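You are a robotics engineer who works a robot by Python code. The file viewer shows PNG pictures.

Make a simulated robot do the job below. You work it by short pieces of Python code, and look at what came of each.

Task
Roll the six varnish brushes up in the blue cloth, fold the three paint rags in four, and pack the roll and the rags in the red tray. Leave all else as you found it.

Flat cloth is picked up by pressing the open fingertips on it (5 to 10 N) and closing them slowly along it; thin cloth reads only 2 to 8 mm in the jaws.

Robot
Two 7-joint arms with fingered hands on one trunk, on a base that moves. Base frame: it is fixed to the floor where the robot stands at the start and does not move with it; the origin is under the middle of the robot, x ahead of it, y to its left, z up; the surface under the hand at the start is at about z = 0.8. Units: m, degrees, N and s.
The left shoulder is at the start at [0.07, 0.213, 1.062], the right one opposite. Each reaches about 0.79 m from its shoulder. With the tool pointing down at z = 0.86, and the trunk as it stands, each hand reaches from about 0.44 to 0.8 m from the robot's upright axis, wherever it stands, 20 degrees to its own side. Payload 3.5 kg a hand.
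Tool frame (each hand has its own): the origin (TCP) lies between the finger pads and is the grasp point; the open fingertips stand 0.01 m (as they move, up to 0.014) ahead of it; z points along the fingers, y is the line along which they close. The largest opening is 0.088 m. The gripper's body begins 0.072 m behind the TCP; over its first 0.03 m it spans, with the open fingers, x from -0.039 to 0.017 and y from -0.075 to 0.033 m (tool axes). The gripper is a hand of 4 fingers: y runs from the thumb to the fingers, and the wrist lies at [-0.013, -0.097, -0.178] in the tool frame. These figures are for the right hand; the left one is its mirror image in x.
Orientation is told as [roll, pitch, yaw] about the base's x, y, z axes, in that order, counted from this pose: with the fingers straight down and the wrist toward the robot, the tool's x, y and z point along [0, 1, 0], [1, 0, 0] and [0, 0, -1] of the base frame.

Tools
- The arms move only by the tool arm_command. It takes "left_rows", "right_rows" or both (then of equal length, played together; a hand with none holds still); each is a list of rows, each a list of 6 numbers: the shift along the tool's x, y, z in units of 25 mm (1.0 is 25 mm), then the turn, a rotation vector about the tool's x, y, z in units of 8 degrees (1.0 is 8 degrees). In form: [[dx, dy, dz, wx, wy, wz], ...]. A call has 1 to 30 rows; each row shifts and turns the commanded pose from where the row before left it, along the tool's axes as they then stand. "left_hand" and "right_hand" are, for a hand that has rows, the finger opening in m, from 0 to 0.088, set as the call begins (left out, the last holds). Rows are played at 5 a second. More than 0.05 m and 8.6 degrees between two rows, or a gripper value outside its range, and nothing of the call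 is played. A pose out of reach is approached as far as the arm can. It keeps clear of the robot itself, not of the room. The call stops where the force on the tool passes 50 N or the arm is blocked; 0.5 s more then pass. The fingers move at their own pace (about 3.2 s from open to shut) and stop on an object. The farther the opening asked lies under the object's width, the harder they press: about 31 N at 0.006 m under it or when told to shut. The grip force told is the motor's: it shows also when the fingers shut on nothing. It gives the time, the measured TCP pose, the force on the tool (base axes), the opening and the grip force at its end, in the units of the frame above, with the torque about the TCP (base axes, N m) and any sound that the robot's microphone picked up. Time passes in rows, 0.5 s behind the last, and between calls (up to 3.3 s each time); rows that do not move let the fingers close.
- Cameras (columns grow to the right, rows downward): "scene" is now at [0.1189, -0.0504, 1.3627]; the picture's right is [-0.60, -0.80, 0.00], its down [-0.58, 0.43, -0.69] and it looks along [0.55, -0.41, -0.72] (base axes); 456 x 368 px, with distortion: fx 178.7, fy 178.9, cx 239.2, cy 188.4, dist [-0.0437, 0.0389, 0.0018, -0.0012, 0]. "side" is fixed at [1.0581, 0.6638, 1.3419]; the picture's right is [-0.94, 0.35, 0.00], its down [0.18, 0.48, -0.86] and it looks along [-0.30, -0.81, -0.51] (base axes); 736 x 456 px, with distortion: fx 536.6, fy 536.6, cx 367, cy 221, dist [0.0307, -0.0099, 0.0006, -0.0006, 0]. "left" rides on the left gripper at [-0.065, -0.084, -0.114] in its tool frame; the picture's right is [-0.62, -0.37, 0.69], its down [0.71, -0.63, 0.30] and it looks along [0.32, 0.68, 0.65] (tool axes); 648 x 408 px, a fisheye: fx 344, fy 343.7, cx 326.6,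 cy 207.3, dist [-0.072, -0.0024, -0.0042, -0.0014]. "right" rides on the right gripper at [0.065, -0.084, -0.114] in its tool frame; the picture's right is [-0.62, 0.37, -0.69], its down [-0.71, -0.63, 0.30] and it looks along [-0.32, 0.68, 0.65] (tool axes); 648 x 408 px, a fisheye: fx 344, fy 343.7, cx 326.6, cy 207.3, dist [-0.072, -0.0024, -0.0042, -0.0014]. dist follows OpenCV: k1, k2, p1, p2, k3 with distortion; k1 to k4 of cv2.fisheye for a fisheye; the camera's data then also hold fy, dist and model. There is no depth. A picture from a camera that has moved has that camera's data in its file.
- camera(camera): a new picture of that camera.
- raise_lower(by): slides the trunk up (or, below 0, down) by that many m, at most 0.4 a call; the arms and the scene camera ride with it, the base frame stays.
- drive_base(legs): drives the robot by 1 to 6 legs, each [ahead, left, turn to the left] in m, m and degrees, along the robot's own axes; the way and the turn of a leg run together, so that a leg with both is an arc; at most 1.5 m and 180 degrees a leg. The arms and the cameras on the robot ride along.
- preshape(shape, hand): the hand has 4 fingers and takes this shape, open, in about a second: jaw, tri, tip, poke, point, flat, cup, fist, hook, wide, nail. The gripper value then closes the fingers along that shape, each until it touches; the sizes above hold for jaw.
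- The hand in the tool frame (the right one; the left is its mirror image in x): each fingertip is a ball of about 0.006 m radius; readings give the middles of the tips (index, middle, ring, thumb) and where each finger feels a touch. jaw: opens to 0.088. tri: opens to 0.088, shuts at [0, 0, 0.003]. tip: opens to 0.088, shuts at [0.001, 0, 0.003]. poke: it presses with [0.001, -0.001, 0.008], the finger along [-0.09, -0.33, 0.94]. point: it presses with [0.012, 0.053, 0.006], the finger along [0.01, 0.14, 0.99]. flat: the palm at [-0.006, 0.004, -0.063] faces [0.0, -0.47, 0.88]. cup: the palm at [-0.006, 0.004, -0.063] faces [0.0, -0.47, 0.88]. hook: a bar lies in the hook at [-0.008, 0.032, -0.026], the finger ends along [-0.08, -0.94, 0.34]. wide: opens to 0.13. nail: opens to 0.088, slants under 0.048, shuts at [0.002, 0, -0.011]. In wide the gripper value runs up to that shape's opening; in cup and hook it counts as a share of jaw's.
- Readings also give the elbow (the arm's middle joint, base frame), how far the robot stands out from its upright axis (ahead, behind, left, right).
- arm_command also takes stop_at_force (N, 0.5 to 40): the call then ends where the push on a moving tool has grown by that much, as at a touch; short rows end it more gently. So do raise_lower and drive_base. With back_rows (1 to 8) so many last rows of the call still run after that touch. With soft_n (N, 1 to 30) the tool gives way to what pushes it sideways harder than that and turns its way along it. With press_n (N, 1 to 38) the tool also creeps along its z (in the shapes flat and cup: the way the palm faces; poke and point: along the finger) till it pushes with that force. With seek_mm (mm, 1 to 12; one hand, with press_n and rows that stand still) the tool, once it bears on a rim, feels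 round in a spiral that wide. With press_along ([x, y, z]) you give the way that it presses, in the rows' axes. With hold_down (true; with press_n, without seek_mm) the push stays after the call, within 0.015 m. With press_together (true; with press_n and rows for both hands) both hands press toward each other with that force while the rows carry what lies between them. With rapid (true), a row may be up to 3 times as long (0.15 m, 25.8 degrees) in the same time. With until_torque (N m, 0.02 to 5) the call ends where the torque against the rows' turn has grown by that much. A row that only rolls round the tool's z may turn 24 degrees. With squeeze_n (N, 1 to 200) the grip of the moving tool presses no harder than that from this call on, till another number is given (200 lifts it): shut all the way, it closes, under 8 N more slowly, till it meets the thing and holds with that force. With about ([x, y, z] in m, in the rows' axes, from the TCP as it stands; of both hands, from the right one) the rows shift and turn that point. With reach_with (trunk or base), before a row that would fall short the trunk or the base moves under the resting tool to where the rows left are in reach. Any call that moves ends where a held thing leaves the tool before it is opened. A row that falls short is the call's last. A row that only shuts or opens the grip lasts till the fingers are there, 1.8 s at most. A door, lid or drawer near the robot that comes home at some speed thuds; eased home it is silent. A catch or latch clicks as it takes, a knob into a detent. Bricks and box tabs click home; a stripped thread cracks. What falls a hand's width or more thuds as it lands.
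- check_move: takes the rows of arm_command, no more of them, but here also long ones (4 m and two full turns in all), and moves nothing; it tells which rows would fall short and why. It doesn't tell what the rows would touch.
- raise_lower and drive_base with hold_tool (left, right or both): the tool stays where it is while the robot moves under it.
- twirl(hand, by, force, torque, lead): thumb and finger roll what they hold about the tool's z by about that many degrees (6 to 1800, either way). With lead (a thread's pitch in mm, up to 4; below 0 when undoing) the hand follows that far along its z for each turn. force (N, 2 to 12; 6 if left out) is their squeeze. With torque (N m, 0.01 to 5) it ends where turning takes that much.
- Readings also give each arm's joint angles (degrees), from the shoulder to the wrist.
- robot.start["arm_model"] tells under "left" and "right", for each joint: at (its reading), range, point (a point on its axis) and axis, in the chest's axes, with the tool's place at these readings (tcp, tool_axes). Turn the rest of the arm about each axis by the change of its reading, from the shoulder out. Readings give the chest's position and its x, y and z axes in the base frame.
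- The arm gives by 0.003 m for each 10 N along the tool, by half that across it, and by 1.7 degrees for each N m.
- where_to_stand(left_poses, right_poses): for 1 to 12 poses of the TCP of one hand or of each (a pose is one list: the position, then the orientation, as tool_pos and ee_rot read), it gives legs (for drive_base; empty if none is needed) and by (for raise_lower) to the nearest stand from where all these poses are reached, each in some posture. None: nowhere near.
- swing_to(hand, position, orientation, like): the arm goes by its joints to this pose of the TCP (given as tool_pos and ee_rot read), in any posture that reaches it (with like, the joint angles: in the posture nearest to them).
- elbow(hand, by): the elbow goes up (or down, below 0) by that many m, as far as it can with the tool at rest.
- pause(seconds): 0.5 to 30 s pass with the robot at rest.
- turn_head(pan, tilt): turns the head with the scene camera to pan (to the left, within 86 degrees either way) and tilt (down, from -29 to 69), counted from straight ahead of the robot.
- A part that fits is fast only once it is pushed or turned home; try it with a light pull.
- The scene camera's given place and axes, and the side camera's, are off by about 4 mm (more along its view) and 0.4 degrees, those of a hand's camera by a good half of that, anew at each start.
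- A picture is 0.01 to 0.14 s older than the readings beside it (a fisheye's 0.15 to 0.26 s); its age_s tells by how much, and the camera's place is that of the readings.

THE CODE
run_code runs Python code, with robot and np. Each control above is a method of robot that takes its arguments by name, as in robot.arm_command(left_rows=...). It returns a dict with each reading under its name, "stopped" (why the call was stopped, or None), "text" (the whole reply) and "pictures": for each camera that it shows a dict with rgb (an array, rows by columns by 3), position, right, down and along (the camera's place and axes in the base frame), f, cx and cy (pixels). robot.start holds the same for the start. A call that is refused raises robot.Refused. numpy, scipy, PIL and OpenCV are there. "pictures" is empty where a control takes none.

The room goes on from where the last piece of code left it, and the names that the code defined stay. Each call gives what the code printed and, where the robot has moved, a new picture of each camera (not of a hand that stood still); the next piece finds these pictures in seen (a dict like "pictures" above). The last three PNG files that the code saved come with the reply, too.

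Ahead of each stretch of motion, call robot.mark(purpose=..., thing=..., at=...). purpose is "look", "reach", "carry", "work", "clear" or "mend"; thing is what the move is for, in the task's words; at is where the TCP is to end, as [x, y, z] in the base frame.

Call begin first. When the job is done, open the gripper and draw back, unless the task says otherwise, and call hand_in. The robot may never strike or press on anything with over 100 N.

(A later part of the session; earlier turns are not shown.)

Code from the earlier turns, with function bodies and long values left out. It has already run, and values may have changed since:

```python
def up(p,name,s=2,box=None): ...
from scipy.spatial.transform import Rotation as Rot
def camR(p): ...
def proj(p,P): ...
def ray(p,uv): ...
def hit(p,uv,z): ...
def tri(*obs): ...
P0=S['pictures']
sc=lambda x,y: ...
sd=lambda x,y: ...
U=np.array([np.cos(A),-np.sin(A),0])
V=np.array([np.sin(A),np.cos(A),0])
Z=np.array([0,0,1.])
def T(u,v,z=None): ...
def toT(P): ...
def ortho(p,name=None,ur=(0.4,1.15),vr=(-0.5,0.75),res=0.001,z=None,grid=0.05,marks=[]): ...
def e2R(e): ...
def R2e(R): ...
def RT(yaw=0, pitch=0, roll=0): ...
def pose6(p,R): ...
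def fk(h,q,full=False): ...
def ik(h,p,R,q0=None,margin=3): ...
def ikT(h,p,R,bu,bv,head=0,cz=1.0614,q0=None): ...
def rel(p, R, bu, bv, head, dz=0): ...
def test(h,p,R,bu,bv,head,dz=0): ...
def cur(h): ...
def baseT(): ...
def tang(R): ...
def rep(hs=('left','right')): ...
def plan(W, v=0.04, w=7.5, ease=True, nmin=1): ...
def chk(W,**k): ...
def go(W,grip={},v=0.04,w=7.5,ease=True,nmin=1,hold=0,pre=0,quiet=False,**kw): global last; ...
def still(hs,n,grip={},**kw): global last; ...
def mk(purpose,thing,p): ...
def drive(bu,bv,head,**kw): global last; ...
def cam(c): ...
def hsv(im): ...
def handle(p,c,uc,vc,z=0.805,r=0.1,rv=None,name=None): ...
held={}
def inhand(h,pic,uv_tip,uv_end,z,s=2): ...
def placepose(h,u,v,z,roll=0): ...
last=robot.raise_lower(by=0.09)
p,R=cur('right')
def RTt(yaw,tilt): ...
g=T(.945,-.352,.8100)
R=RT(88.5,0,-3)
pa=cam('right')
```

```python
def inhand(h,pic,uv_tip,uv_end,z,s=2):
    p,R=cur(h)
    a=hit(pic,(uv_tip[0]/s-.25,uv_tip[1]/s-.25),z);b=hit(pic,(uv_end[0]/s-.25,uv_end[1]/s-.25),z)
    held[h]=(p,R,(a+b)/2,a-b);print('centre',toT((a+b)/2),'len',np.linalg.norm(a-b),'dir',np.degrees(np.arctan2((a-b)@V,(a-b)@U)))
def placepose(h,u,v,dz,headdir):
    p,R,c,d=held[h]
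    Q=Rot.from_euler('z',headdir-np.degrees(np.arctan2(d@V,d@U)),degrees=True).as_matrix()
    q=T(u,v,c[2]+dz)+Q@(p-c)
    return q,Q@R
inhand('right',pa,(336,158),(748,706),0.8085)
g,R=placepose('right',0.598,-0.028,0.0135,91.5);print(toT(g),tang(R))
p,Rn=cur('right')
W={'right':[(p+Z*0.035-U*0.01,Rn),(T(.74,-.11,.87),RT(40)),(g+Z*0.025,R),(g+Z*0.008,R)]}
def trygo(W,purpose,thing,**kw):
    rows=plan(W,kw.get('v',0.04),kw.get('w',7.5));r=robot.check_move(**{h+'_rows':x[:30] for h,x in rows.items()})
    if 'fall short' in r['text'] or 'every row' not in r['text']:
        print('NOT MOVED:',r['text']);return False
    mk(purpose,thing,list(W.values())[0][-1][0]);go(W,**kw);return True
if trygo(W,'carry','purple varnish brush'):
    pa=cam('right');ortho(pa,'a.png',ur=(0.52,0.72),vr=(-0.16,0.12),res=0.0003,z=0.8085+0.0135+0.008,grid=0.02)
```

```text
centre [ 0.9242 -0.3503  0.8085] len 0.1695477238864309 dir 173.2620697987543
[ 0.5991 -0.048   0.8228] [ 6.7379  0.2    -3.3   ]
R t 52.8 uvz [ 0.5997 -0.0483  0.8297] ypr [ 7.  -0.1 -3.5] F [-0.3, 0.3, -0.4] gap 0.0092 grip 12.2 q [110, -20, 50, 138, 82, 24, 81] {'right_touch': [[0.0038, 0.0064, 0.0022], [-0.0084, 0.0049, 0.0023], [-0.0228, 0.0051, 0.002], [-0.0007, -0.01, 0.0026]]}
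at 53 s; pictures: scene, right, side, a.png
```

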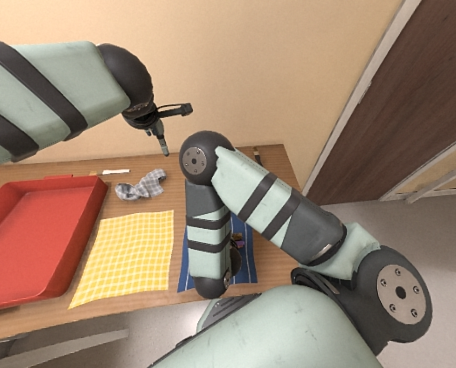

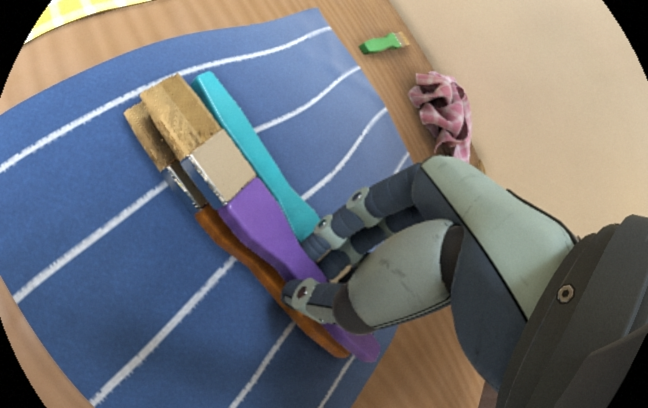

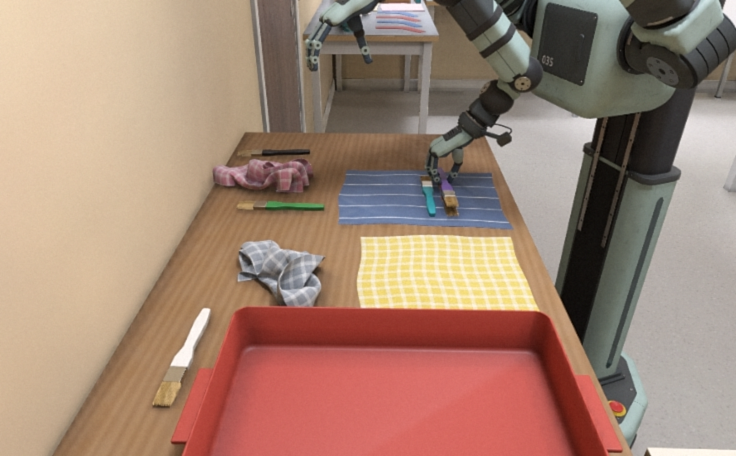

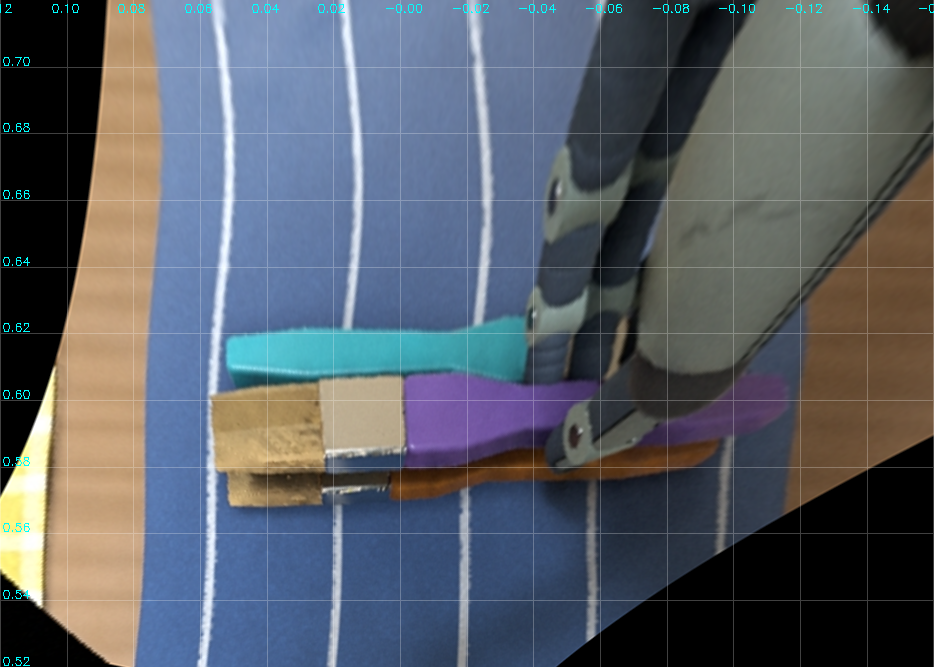

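```python
def setdown(h,g,R,thing,op=0.022,dzmin=0.003):
    go({h:[(g-Z*dzmin,R)]},v=0.003,stop_at_force=2,ease=False)
    p,R=cur(h)
    mk('clear',thing,p+Z*0.03)
    go({h:[(p+Z*0.03,R)]},grip={h:op},pre=3,v=0.015,ease=False)
setdown('right',g,R,'purple varnish brush')
pa=cam('right');ortho(pa,'a.png',ur=(0.52,0.72),vr=(-0.16,0.12),res=0.0003,z=0.822,grid=0.02)
g=T(.965,-.249,.8100);R=RT(95,0,-4)
W={'right':[(T(.74,-.09,.875),RT(40,0,-4)),(g+Z*0.05,R),(g+Z*0.018,R)]}
if trygo(W,'reach','black varnish brush',grip={'right':0.04}):
    pa=cam('right');ortho(pa,'b.png',ur=(0.88,1.12),vr=(-0.34,-0.14),res=0.0004,z=0.809,grid=0.02,marks=[toT(g)[:2]])
```

```text
STOPPED: stopped in row 4 (right hand): the force on the tool changed by as much as was asked; the commanded pose now lies on the row's line, as far along as the tool got
R t 54.4 uvz [ 0.5987 -0.0491  0.8215] ypr [ 6.6  0.2 -3.4] F [0.0, 0.1, 0.1] gap 0.0092 grip 11.9 q [109, -22, 49, 137, 82, 25, 83] {'right_touch': [[0.0033, 0.0059, 0.0029], [-0.0095, 0.0045, 0.0029], [-0.0231, 0.0046, 0.002], [-0.001, -0.0101, 0.0031]]}
R t 56.9 uvz [ 0.5984 -0.049   0.8518] ypr [ 6.6  0.2 -3.3] F [-0.2, 0.1, -0.4] gap 0.0218 grip 0.1 q [116, -20, 54, 141, 81, 20, 82] {}
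R t 60.8 uvz [ 0.9655 -0.2487  0.8279] ypr [95. -0. -4.] F [-0.1, 0.2, -0.1] gap 0.0388 grip 0.0 q [91, 41, 35, 36, -1, -65, -111] {}
at 61 s; pictures: scene, right, side, a.png, b.png
```

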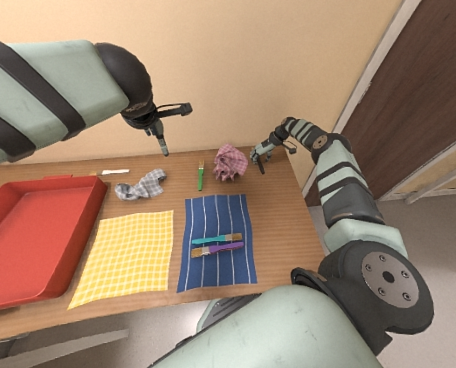

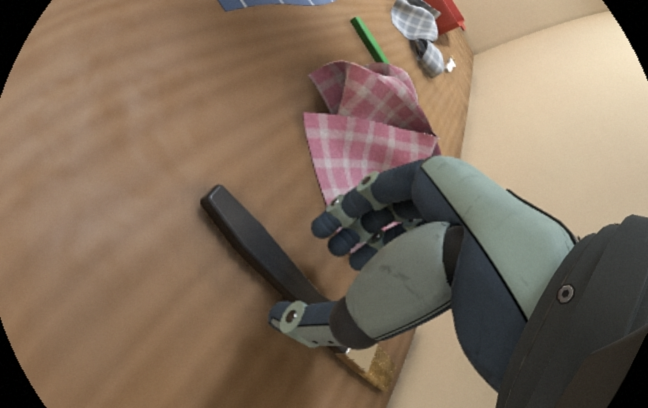

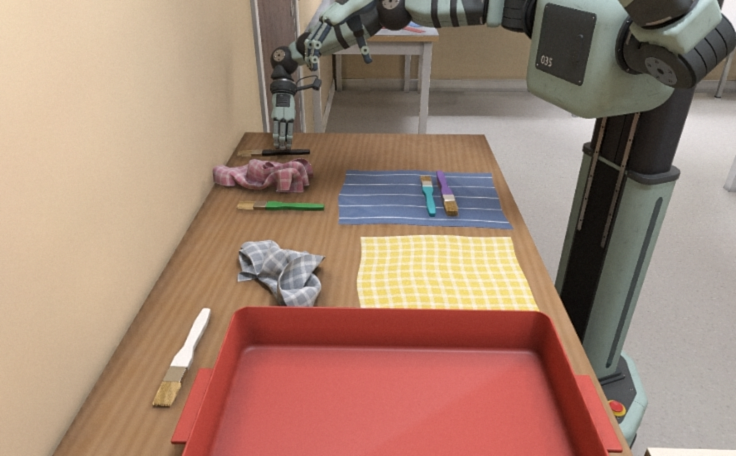

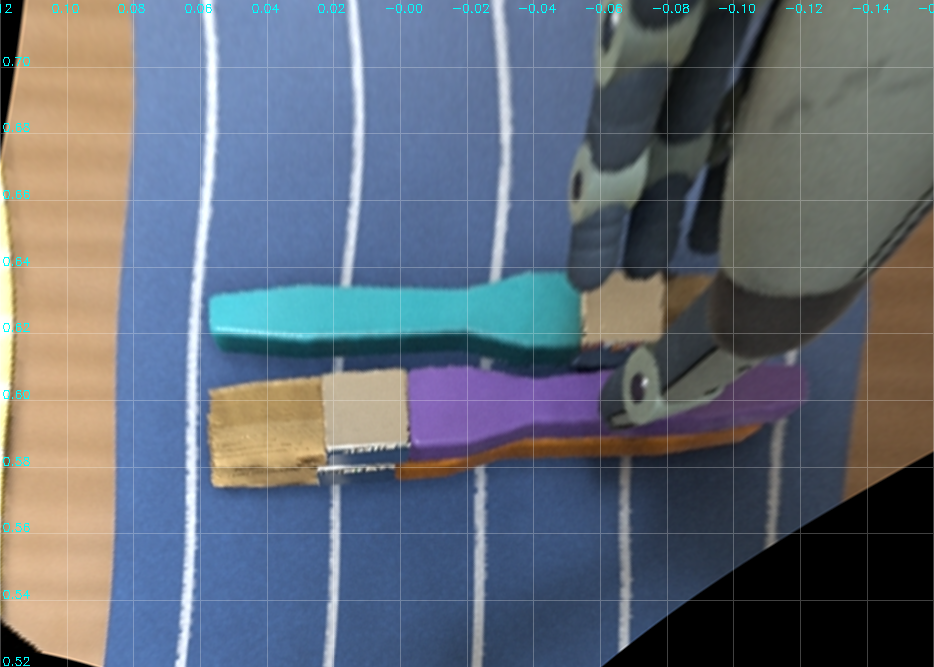

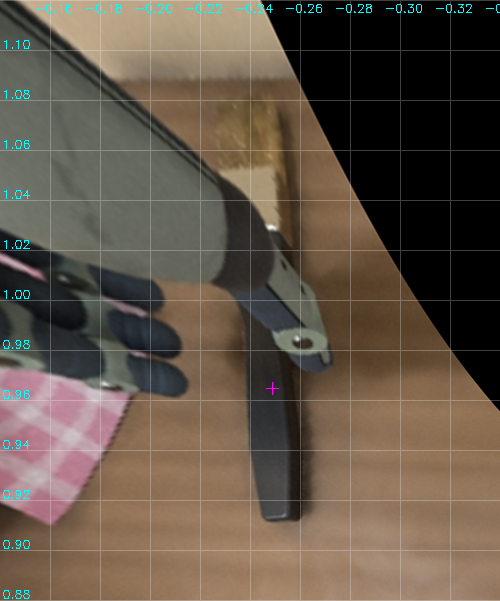

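```python
g=T(.968,-.2475,.8100);R=RT(95,0,-4)
go({'right':[(g,R)]},v=0.006,stop_at_force=4)
still(['right'],5,grip={'right':0.0},squeeze_n=12)
pa=cam('right');up(pa,'a.png',2)
```

```text
R t 62.0 uvz [ 0.9677 -0.2476  0.8102] ypr [95.   0.1 -4. ] F [-0.3, 0.1, -0.1] gap 0.0388 grip 0.1 q [85, 38, 38, 30, -2, -67, -111] {}
R t 64.4 uvz [ 0.9677 -0.2478  0.8105] ypr [95.   0.1 -4.1] F [-0.3, 0.2, 0.1] gap 0.0112 grip 12.3 q [85, 38, 38, 30, -2, -67, -111] {'right_touch': [[0.0053, 0.0096, 0.0031], [-0.0089, 0.0077, 0.0027], [-0.0228, 0.0064, 0.0038], [0.001, -0.0072, 0.003]]}
at 64 s; pictures: scene, right, side, a.png
```

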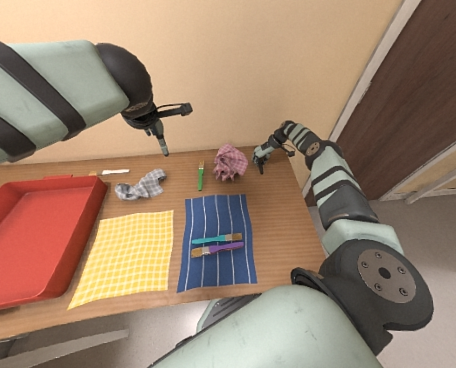

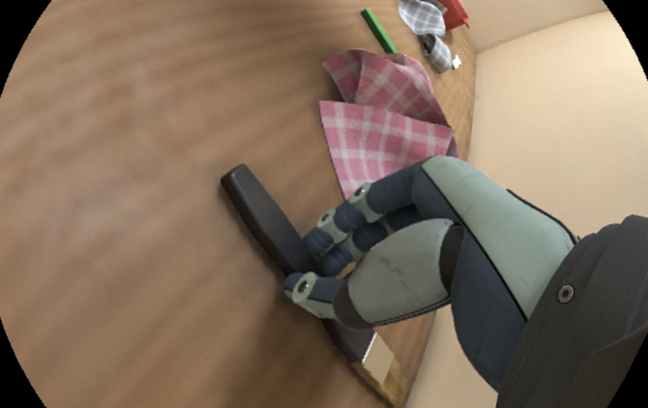

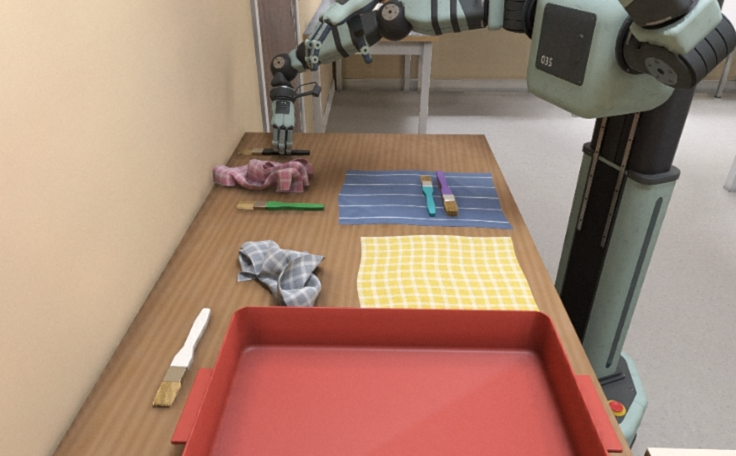

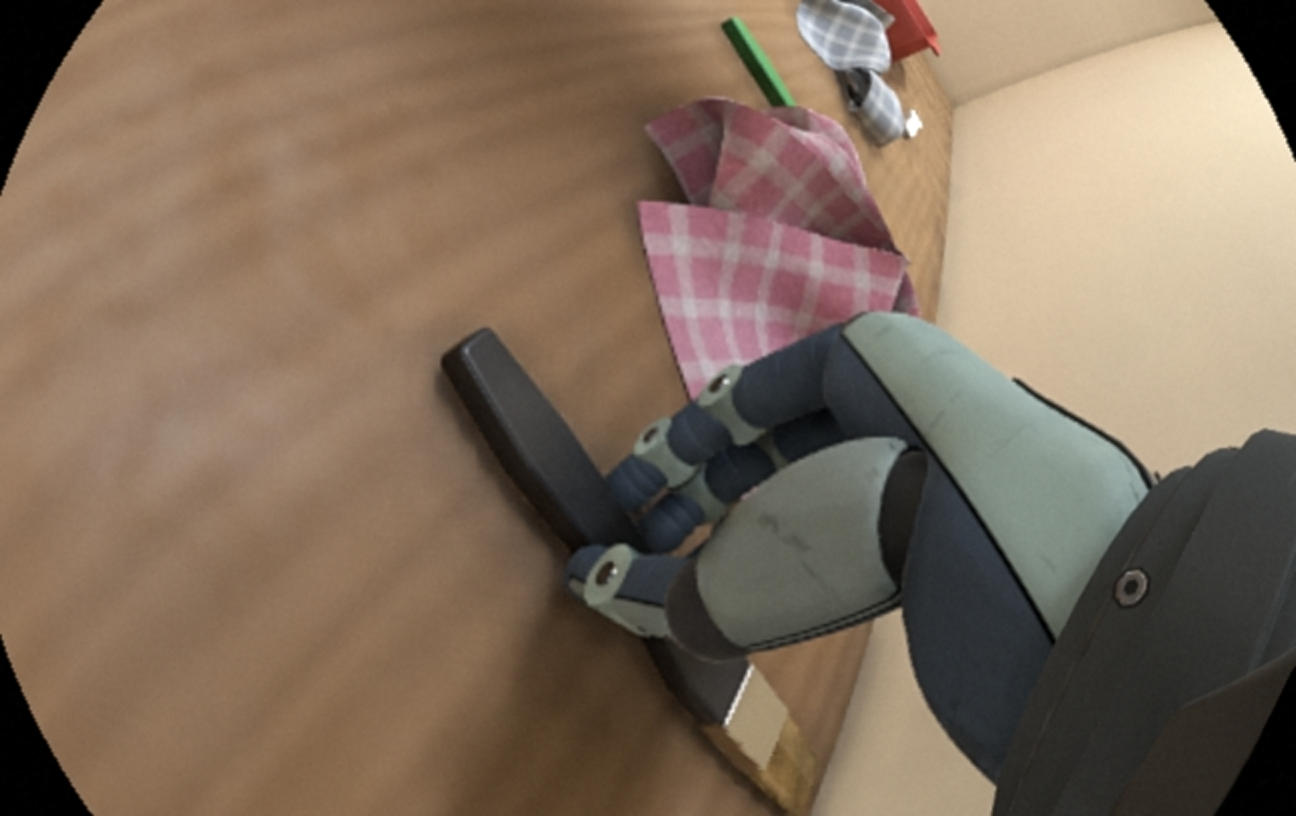

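```python
inhand('right',pa,(808,795),(474,337),0.8085)
g,R=placepose('right',0.6345,-0.028,0.0125,-90);print(toT(g),tang(R))
p,Rn=cur('right')
W={'right':[(p+Z*0.04-U*0.03,Rn),(T(.75,-.11,.88),RT(45,0,-4)),(g+Z*0.03,R),(g+Z*0.012,R)]}
if trygo(W,'carry','black varnish brush'):
    pa=cam('right');ortho(pa,'a.png',ur=(0.54,0.72),vr=(-0.16,0.12),res=0.0003,z=0.8085+0.0125+0.012,grid=0.02)
```

```text
centre [ 0.9976 -0.2483  0.8085] len 0.17001782210258257 dir -2.7506423396791657
[0.6337 0.0019 0.823 ] [ 7.7506  0.1    -4.1   ]
R t 68.5 uvz [0.6335 0.0028 0.8345] ypr [ 7.6 -0.1 -4.3] F [-0.3, 0.1, -0.4] gap 0.0108 grip 11.8 q [117, -19, 49, 125, 70, 19, 62] {'right_touch': [[0.0049, 0.0102, 0.003], [-0.0085, 0.0079, 0.0039], [-0.026, 0.0073, 0.006], [-0.0004, -0.0079, 0.0032]]}
at 68 s; pictures: scene, right, side, a.png
```

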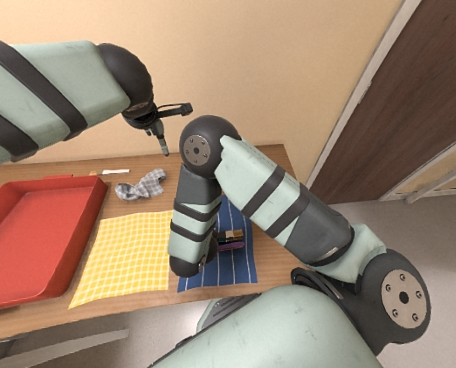

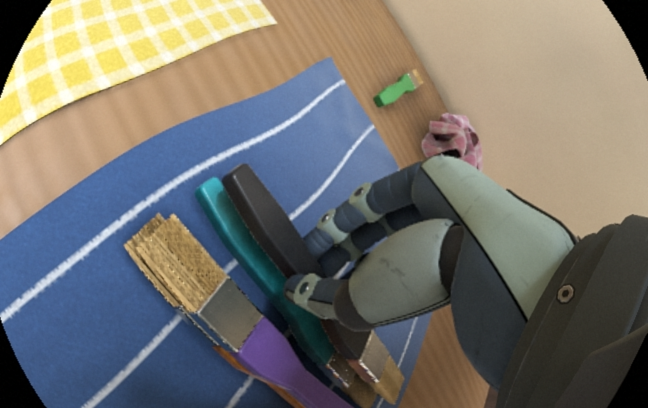

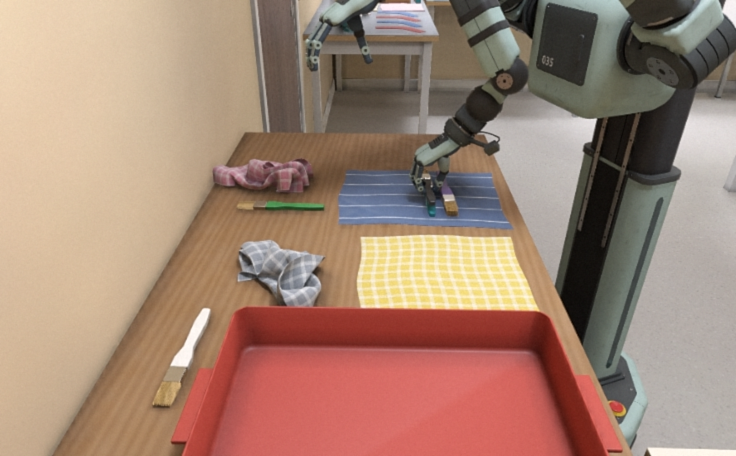

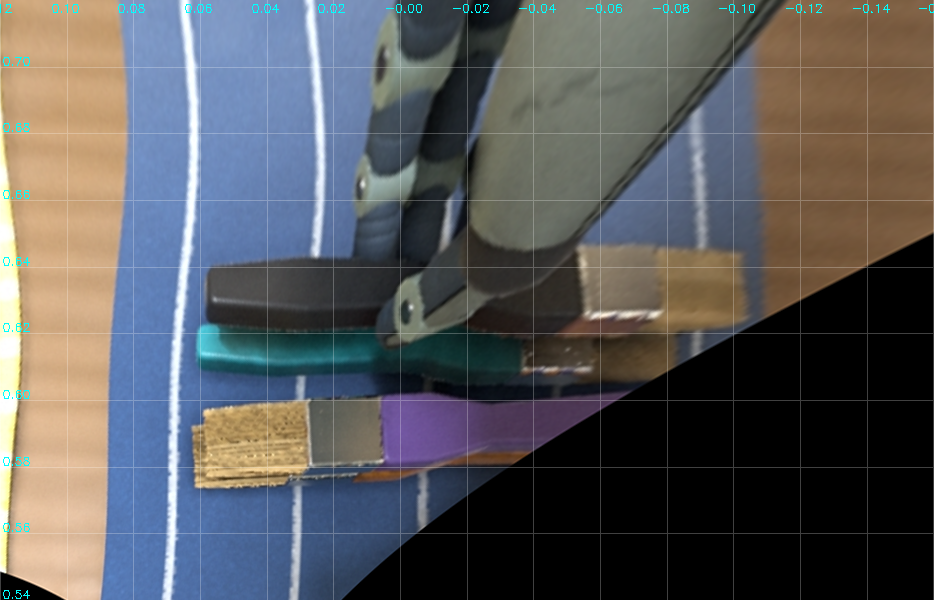

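```python
setdown('right',g,R,'black varnish brush',op=0.021)
pa=cam('right');ortho(pa,'a.png',ur=(0.54,0.72),vr=(-0.16,0.12),res=0.0003,z=0.821,grid=0.02)
g=T(.912,.039,.8100);R=RT(88,0,-3)
W={'right':[(T(.76,.02,.87),RT(45,0,-4)),(g+Z*0.045,R),(g+Z*0.018,R)]}
if trygo(W,'reach','green varnish brush',grip={'right':0.04}):
    pa=cam('right');ortho(pa,'b.png',ur=(0.82,1.06),vr=(-0.06,0.14),res=0.0004,z=0.809,grid=0.02,marks=[toT(g)[:2]])
```

```text
STOPPED: stopped in row 5 (right hand): the force on the tool changed by as much as was asked; the commanded pose now lies on the row's line, as far along as the tool got
R t 70.2 uvz [0.6341 0.0018 0.8237] ypr [ 7.7  0.3 -4.3] F [-0.6, 0.0, 0.6] gap 0.0098 grip 11.9 q [115, -21, 47, 124, 70, 21, 63] {'right_touch': [[0.0052, 0.0104, 0.0036], [-0.0091, 0.0082, 0.0028], [-0.023, 0.0061, 0.005], [-0.0001, -0.0083, 0.0033]]}
R t 72.5 uvz [0.6332 0.0017 0.8535] ypr [ 7.7  0.3 -4.1] F [-0.4, -0.1, -0.2] gap 0.0224 grip 0.1 q [120, -18, 52, 128, 70, 17, 62] {}
R t 76.0 uvz [0.9125 0.0398 0.827 ] ypr [88.1 -0.  -2.7] F [0.2, 0.3, -0.5] gap 0.0398 grip 0.1 q [97, 13, 29, 53, -6, -35, -76] {}
at 76 s; pictures: scene, right, side, a.png, b.png
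```

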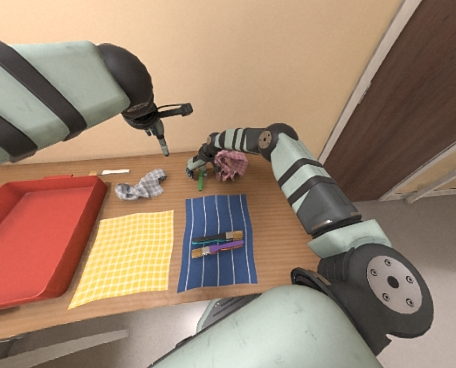

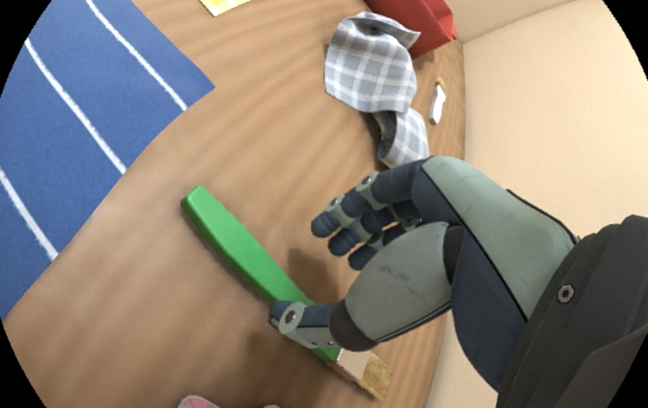

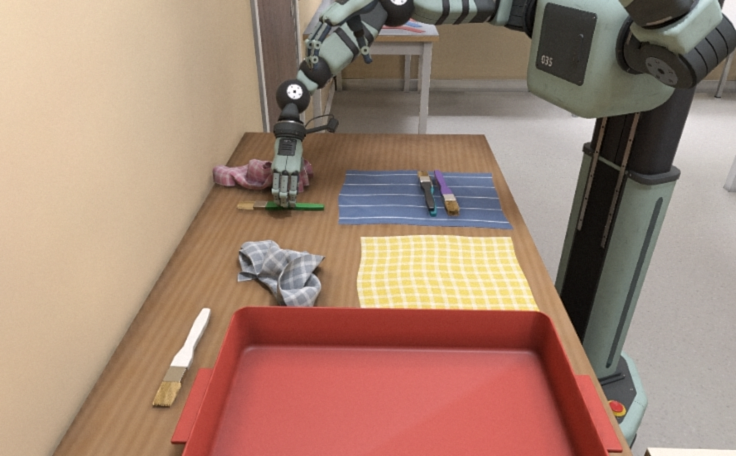

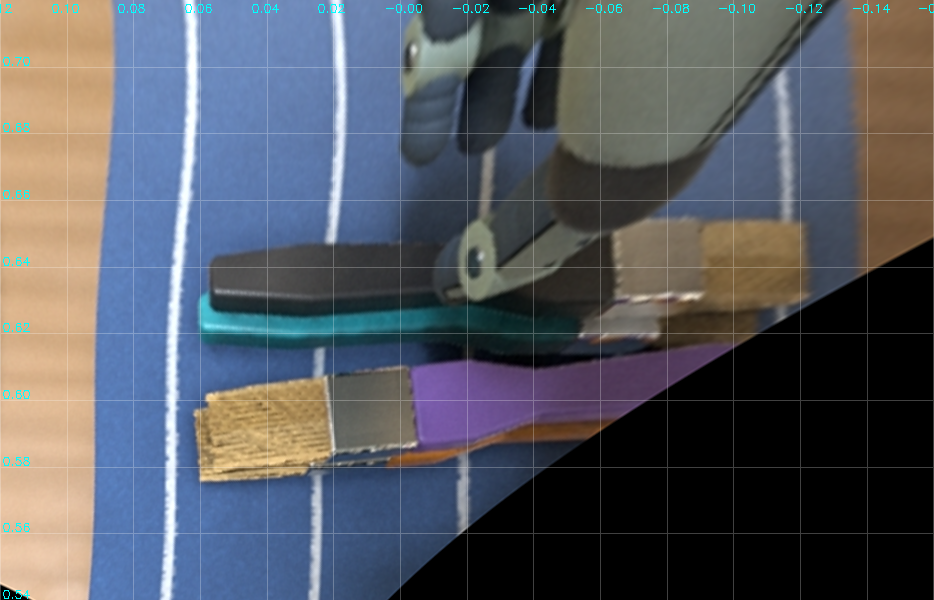

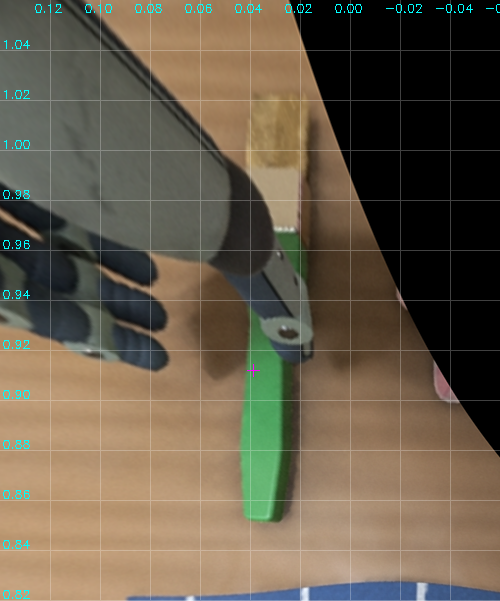

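```python
g=T(.912,.035,.8098);R=RT(88,0,-3)
go({'right':[(g,R)]},v=0.006,stop_at_force=4)
still(['right'],5,grip={'right':0.0},squeeze_n=10)
pa=cam('right');up(pa,'a.png',2)
```

```text
R t 77.1 uvz [0.9113 0.0355 0.8109] ypr [88.1 -0.  -3.1] F [-0.1, 0.2, -0.2] gap 0.0398 grip 0.0 q [95, 13, 29, 52, -7, -33, -77] {}
R t 79.6 uvz [0.9118 0.0363 0.8114] ypr [88.2 -0.1 -3.2] F [-0.1, 0.5, 2.4] gap 0.0104 grip 9.8 q [95, 13, 29, 52, -7, -33, -77] {'right_touch': [[0.0048, 0.0053, 0.0031], [-0.0089, 0.0034, 0.0043], [-0.0244, 0.0028, 0.0052], [0.0011, -0.0117, 0.0035]]}
at 80 s; pictures: scene, right, side, a.png
```

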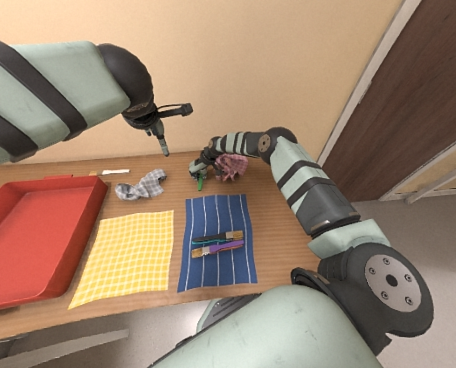

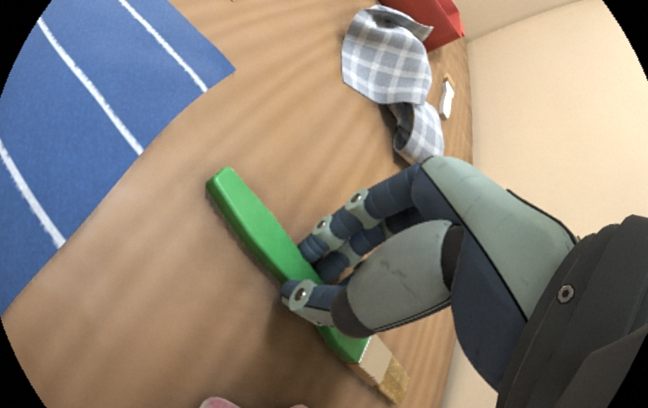

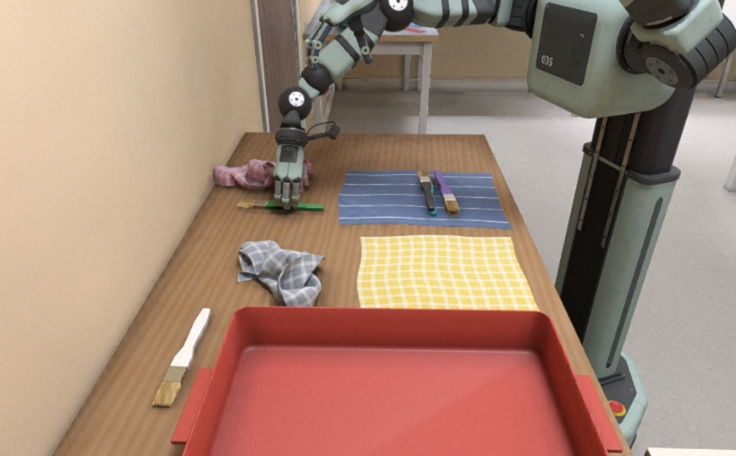

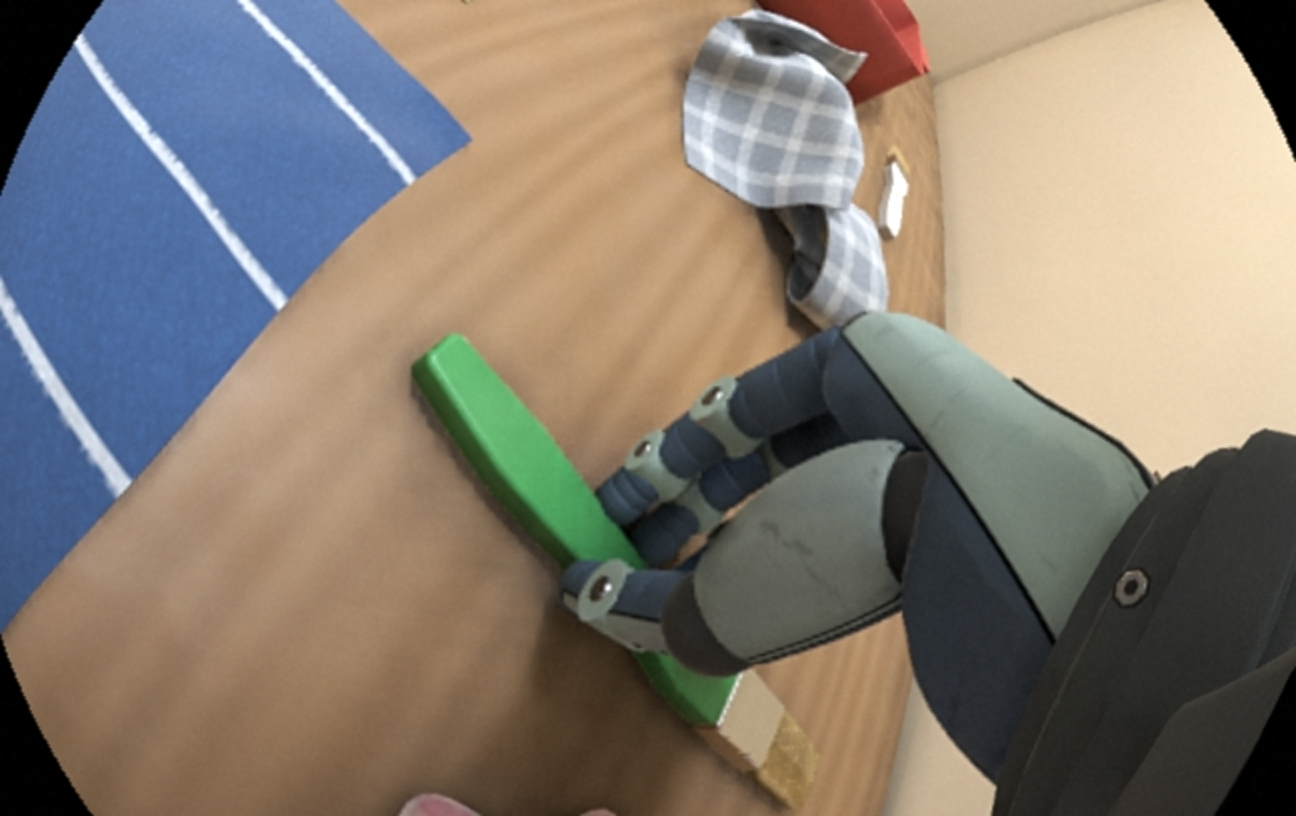

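```python
inhand('right',pa,(806,785),(445,345),0.8085)
g,R=placepose('right',0.6365,-0.028,0.024,-91);print(toT(g),tang(R))
p,Rn=cur('right')
W={'right':[(p+Z*0.025-U*0.005,Rn),(T(.75,.02,.868),RT(45,0,-4)),(g+Z*0.03,R),(g+Z*0.012,R)]}
if trygo(W,'carry','green varnish brush',v=[0.01,0.035,0.035,0.015]):
    pa=cam('right');ortho(pa,'a.png',ur=(0.54,0.72),vr=(-0.16,0.12),res=0.0003,z=0.8085+0.024+0.012,grid=0.02)
```

```text
centre [0.9374 0.03   0.8085] len 0.1672456407999705 dir -6.9410955095942075
[ 0.6401 -0.0019  0.8354] [ 4.1411 -0.1    -3.2   ]
R t 83.9 uvz [ 0.6399 -0.0029  0.8459] ypr [ 4.1 -0.1 -3.2] F [-0.4, 0.3, -0.4] gap 0.0064 grip 10.1 q [119, -17, 50, 126, 70, 17, 64] {'right_touch': [[0.0051, 0.0018, 0.0037], [-0.008, 0.0012, 0.0041], [-0.0257, 0.0019, 0.0044], [-0.0029, -0.0131, 0.0076]]}
at 84 s; pictures: scene, right, side, a.png
```

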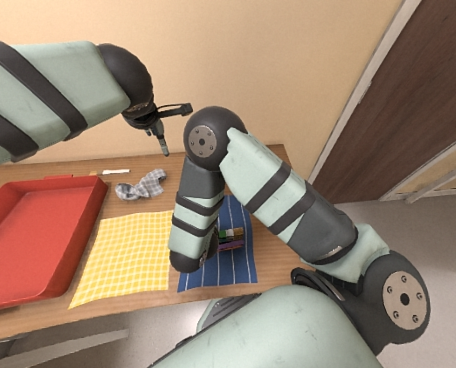

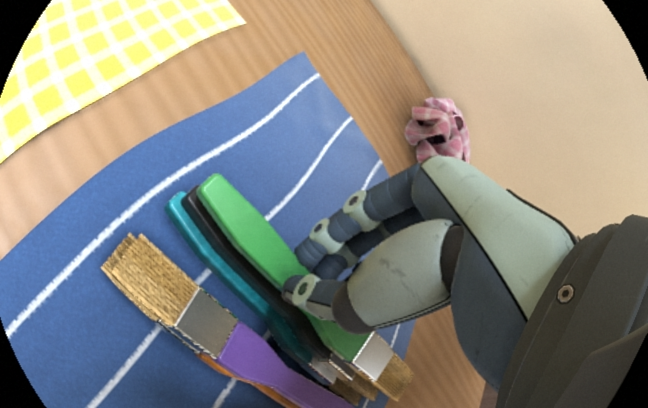

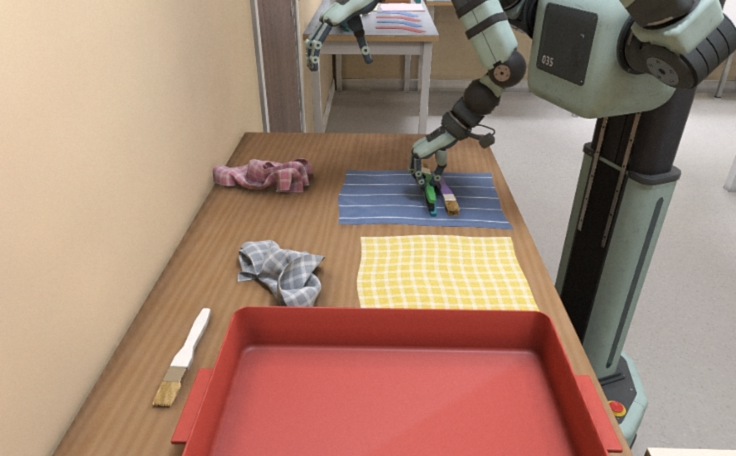

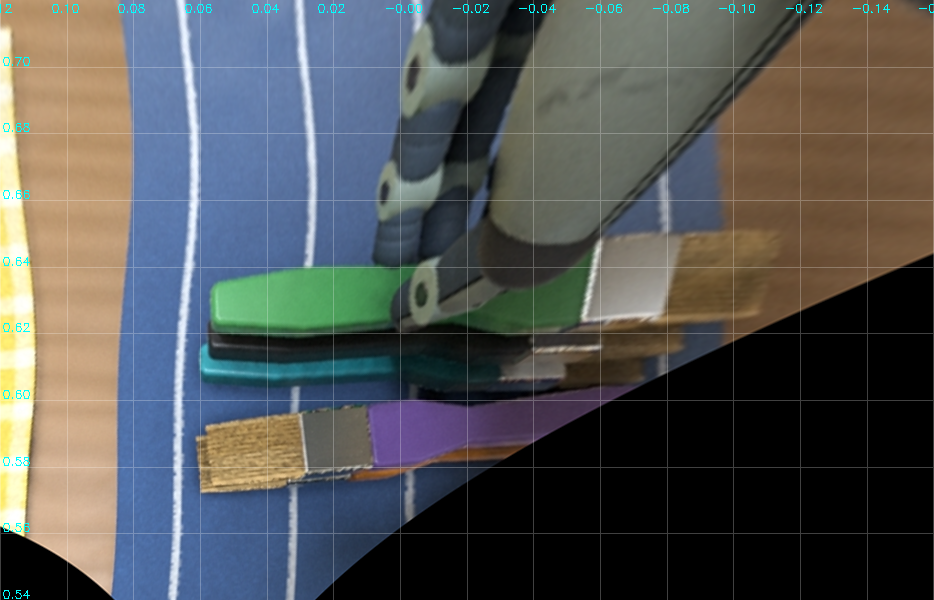

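```python
p,R=cur('right')
go({'right':[(p+U*0.002-Z*0.008,R)]},v=0.002,stop_at_force=1.2,ease=False)
p,R=cur('right')
mk('clear','green varnish brush',p+Z*0.03)
go({'right':[(p+Z*0.035,R)]},grip={'right':0.026},pre=4,v=0.015,ease=False)
pa=cam('right');ortho(pa,'a.png',ur=(0.54,0.72),vr=(-0.16,0.12),res=0.0003,z=0.832,grid=0.02)
up(cam('side'),'b.png',6,(380,150,500,235))
```

```text
STOPPED: stopped in row 5 (right hand): the force on the tool changed by as much as was asked; the commanded pose now lies on the row's line, as far along as the tool got
R t 85.7 uvz [ 0.6414 -0.003   0.8395] ypr [ 4.1 -0.1 -3.1] F [-0.4, 0.1, -0.5] gap 0.0064 grip 10.2 q [118, -18, 49, 126, 69, 18, 64] {'right_touch': [[0.0051, 0.0026, 0.0044], [-0.0075, 0.0016, 0.0037], [-0.0258, 0.0017, 0.0049], [-0.0035, -0.0128, 0.0082]]}
R t 88.2 uvz [ 0.6409 -0.0028  0.8742] ypr [ 4.1 -0.1 -3.1] F [-0.6, 0.1, 0.0] gap 0.0248 grip 0.1 q [124, -14, 53, 129, 70, 14, 63] {}
at 88 s; pictures: scene, right, side, a.png, b.png
```

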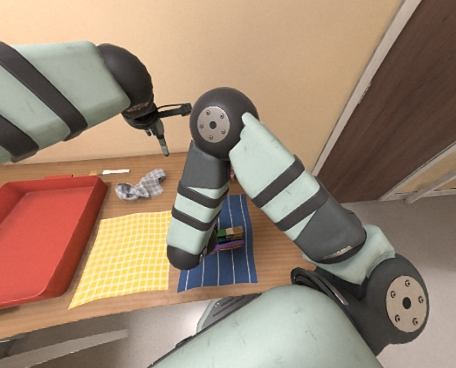

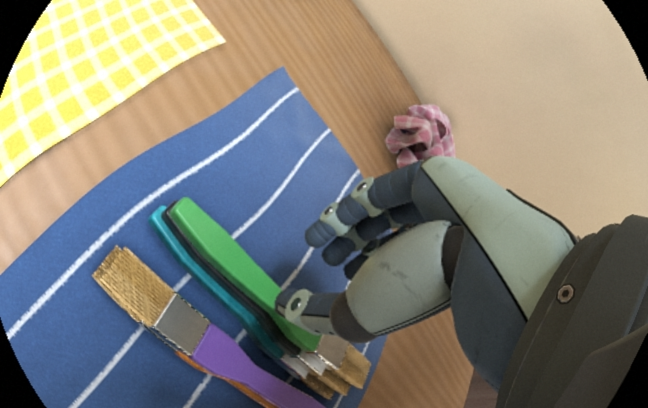

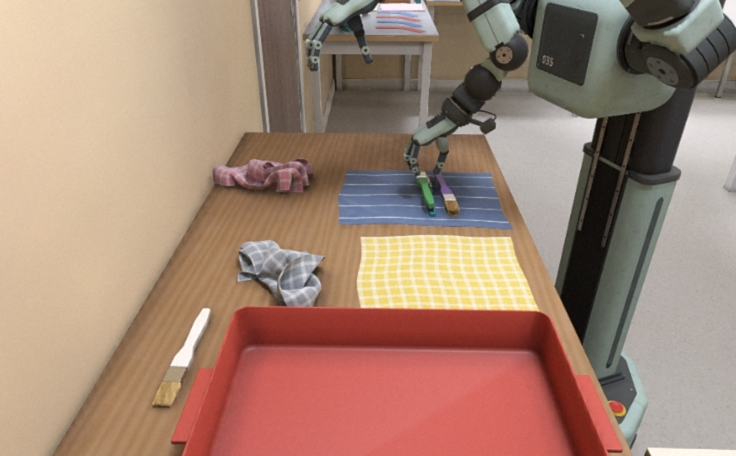

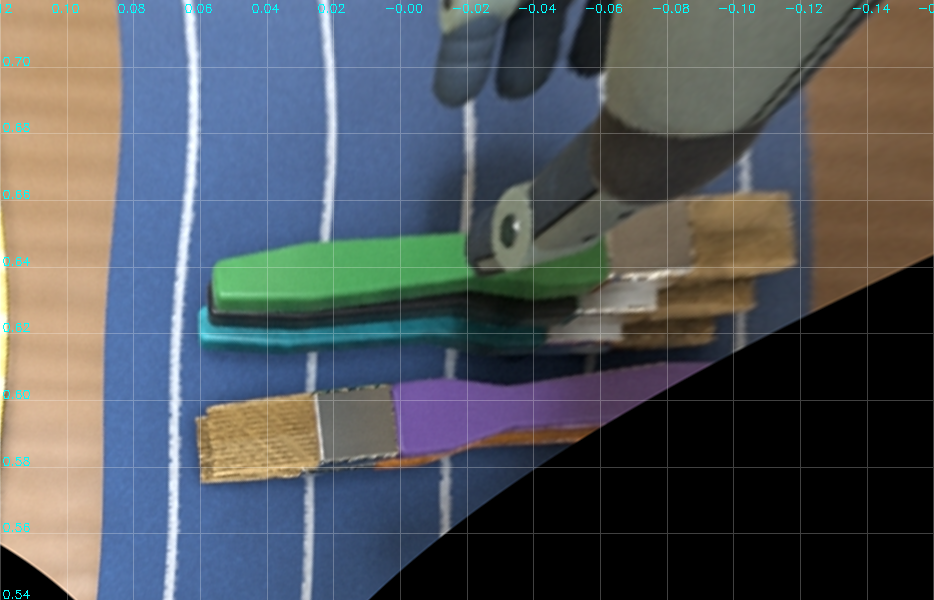

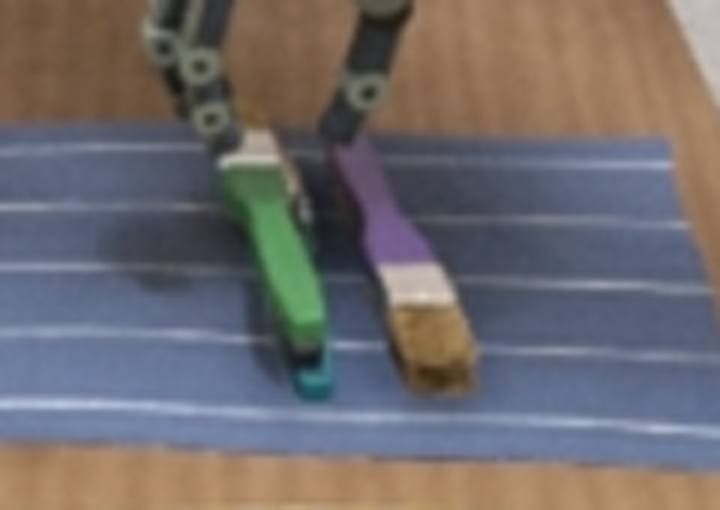

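```python
mk('reach','white varnish brush',T(1.008,.415,.81))
drive(0.335,0.12,0)
last=robot.turn_head(pan=5,tilt=55);rep()
pa=cam('left');ps=cam('scene')
handle(P0['side'],'white',1.01,0.42,z=0.809,r=0.04) if 0 else None
ortho(cam('side'),'a.png',ur=(0.9,1.1),vr=(0.3,0.6),res=0.0004,z=0.809,grid=0.02)
ortho(ps,'b.png',ur=(0.45,1.12),vr=(-0.3,0.9),res=0.001)
```

```text
base [0.3357 0.1164 0.2   ] None chest z 1.1509
L t 91.9 uvz [0.8978 0.0919 1.1119] ypr [-0.2 -0.2  0.3] F [0.0, -0.5, -0.4] gap 0.0876 grip 0.1 q [138, -5, 57, 77, 60, -19, -7] {}
R t 91.9 uvz [0.7106 0.0684 0.874 ] ypr [-17.2  -0.1  -3.1] F [0.0, 0.2, -0.1] gap 0.0248 grip 0.1 q [124, -15, 53, 129, 70, 14, 63] {}
at 92 s; pictures: scene, right, left, side, a.png, b.png
```

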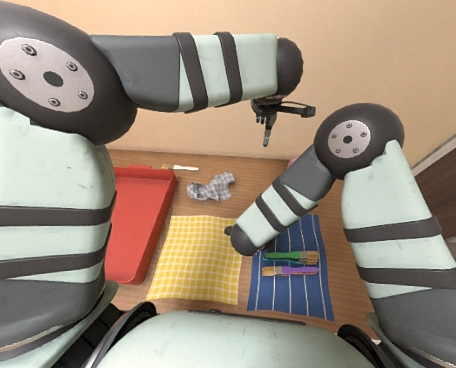

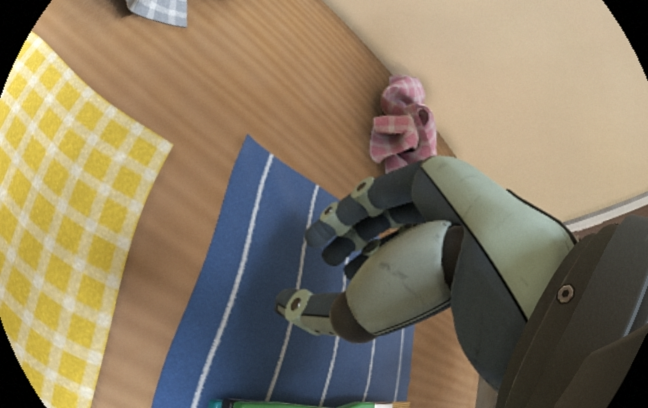

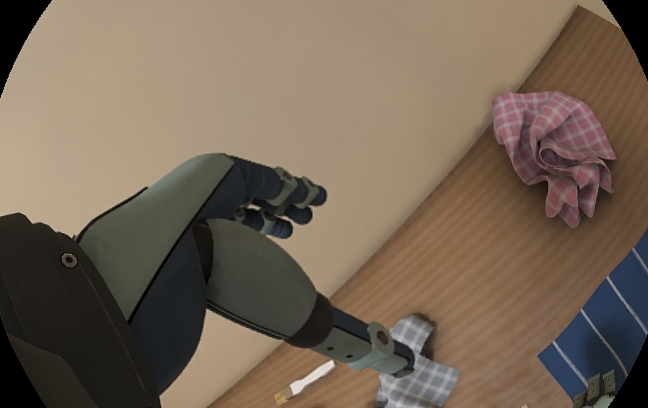

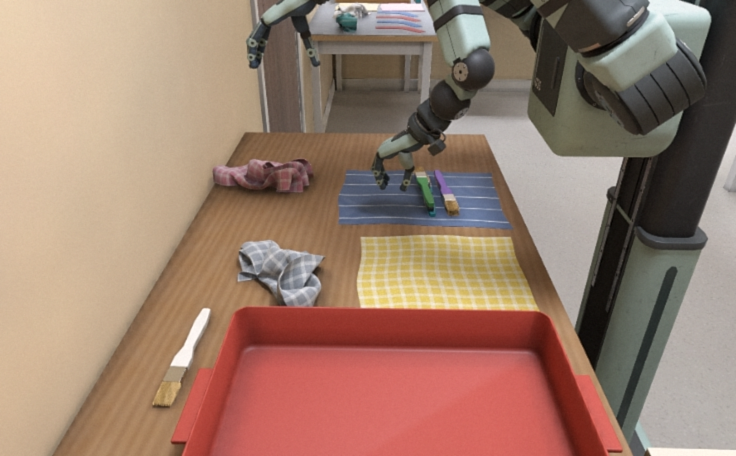

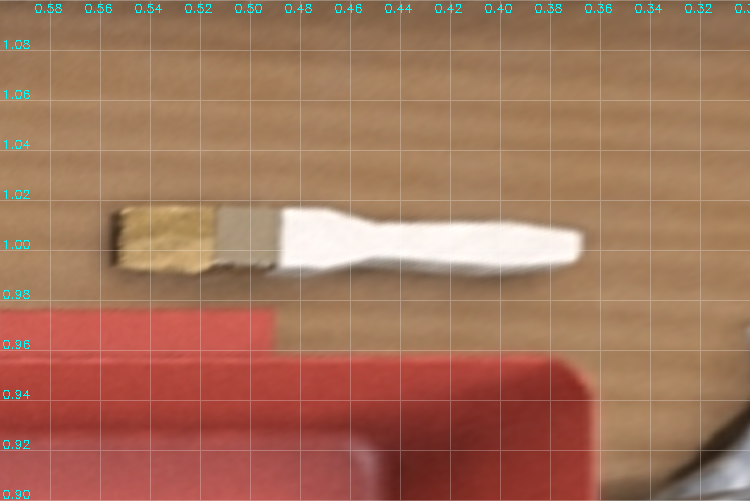

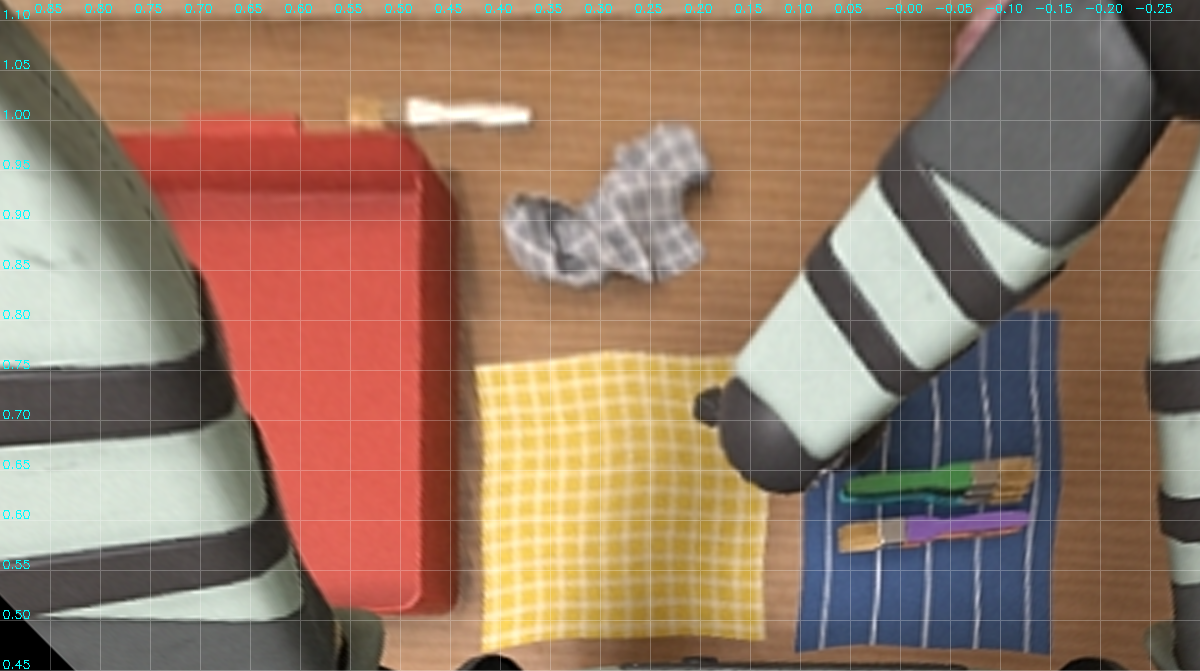

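```python
g=T(1.003,.422,.8100);R=RT(0.5,0,0)
W={'left':[(g+Z*0.10-V*0.04,R),(g+Z*0.02,R)]}
if trygo(W,'reach','white varnish brush',grip={'left':0.04},v=[0.04,0.025]):
    pa=cam('left');ortho(pa,'b.png',ur=(0.9,1.1),vr=(0.3,0.6),res=0.0004,z=0.809,grid=0.02,marks=[toT(g)[:2]])
```

```text
L t 95.6 uvz [1.0021 0.4216 0.8305] ypr [ 0.6 -0.2  0.1] F [-0.5, -0.3, -0.3] gap 0.0388 grip 0.0 q [103, 28, 32, 65, 19, -2, -39] {}
at 96 s; pictures: scene, left, side, b.png
```

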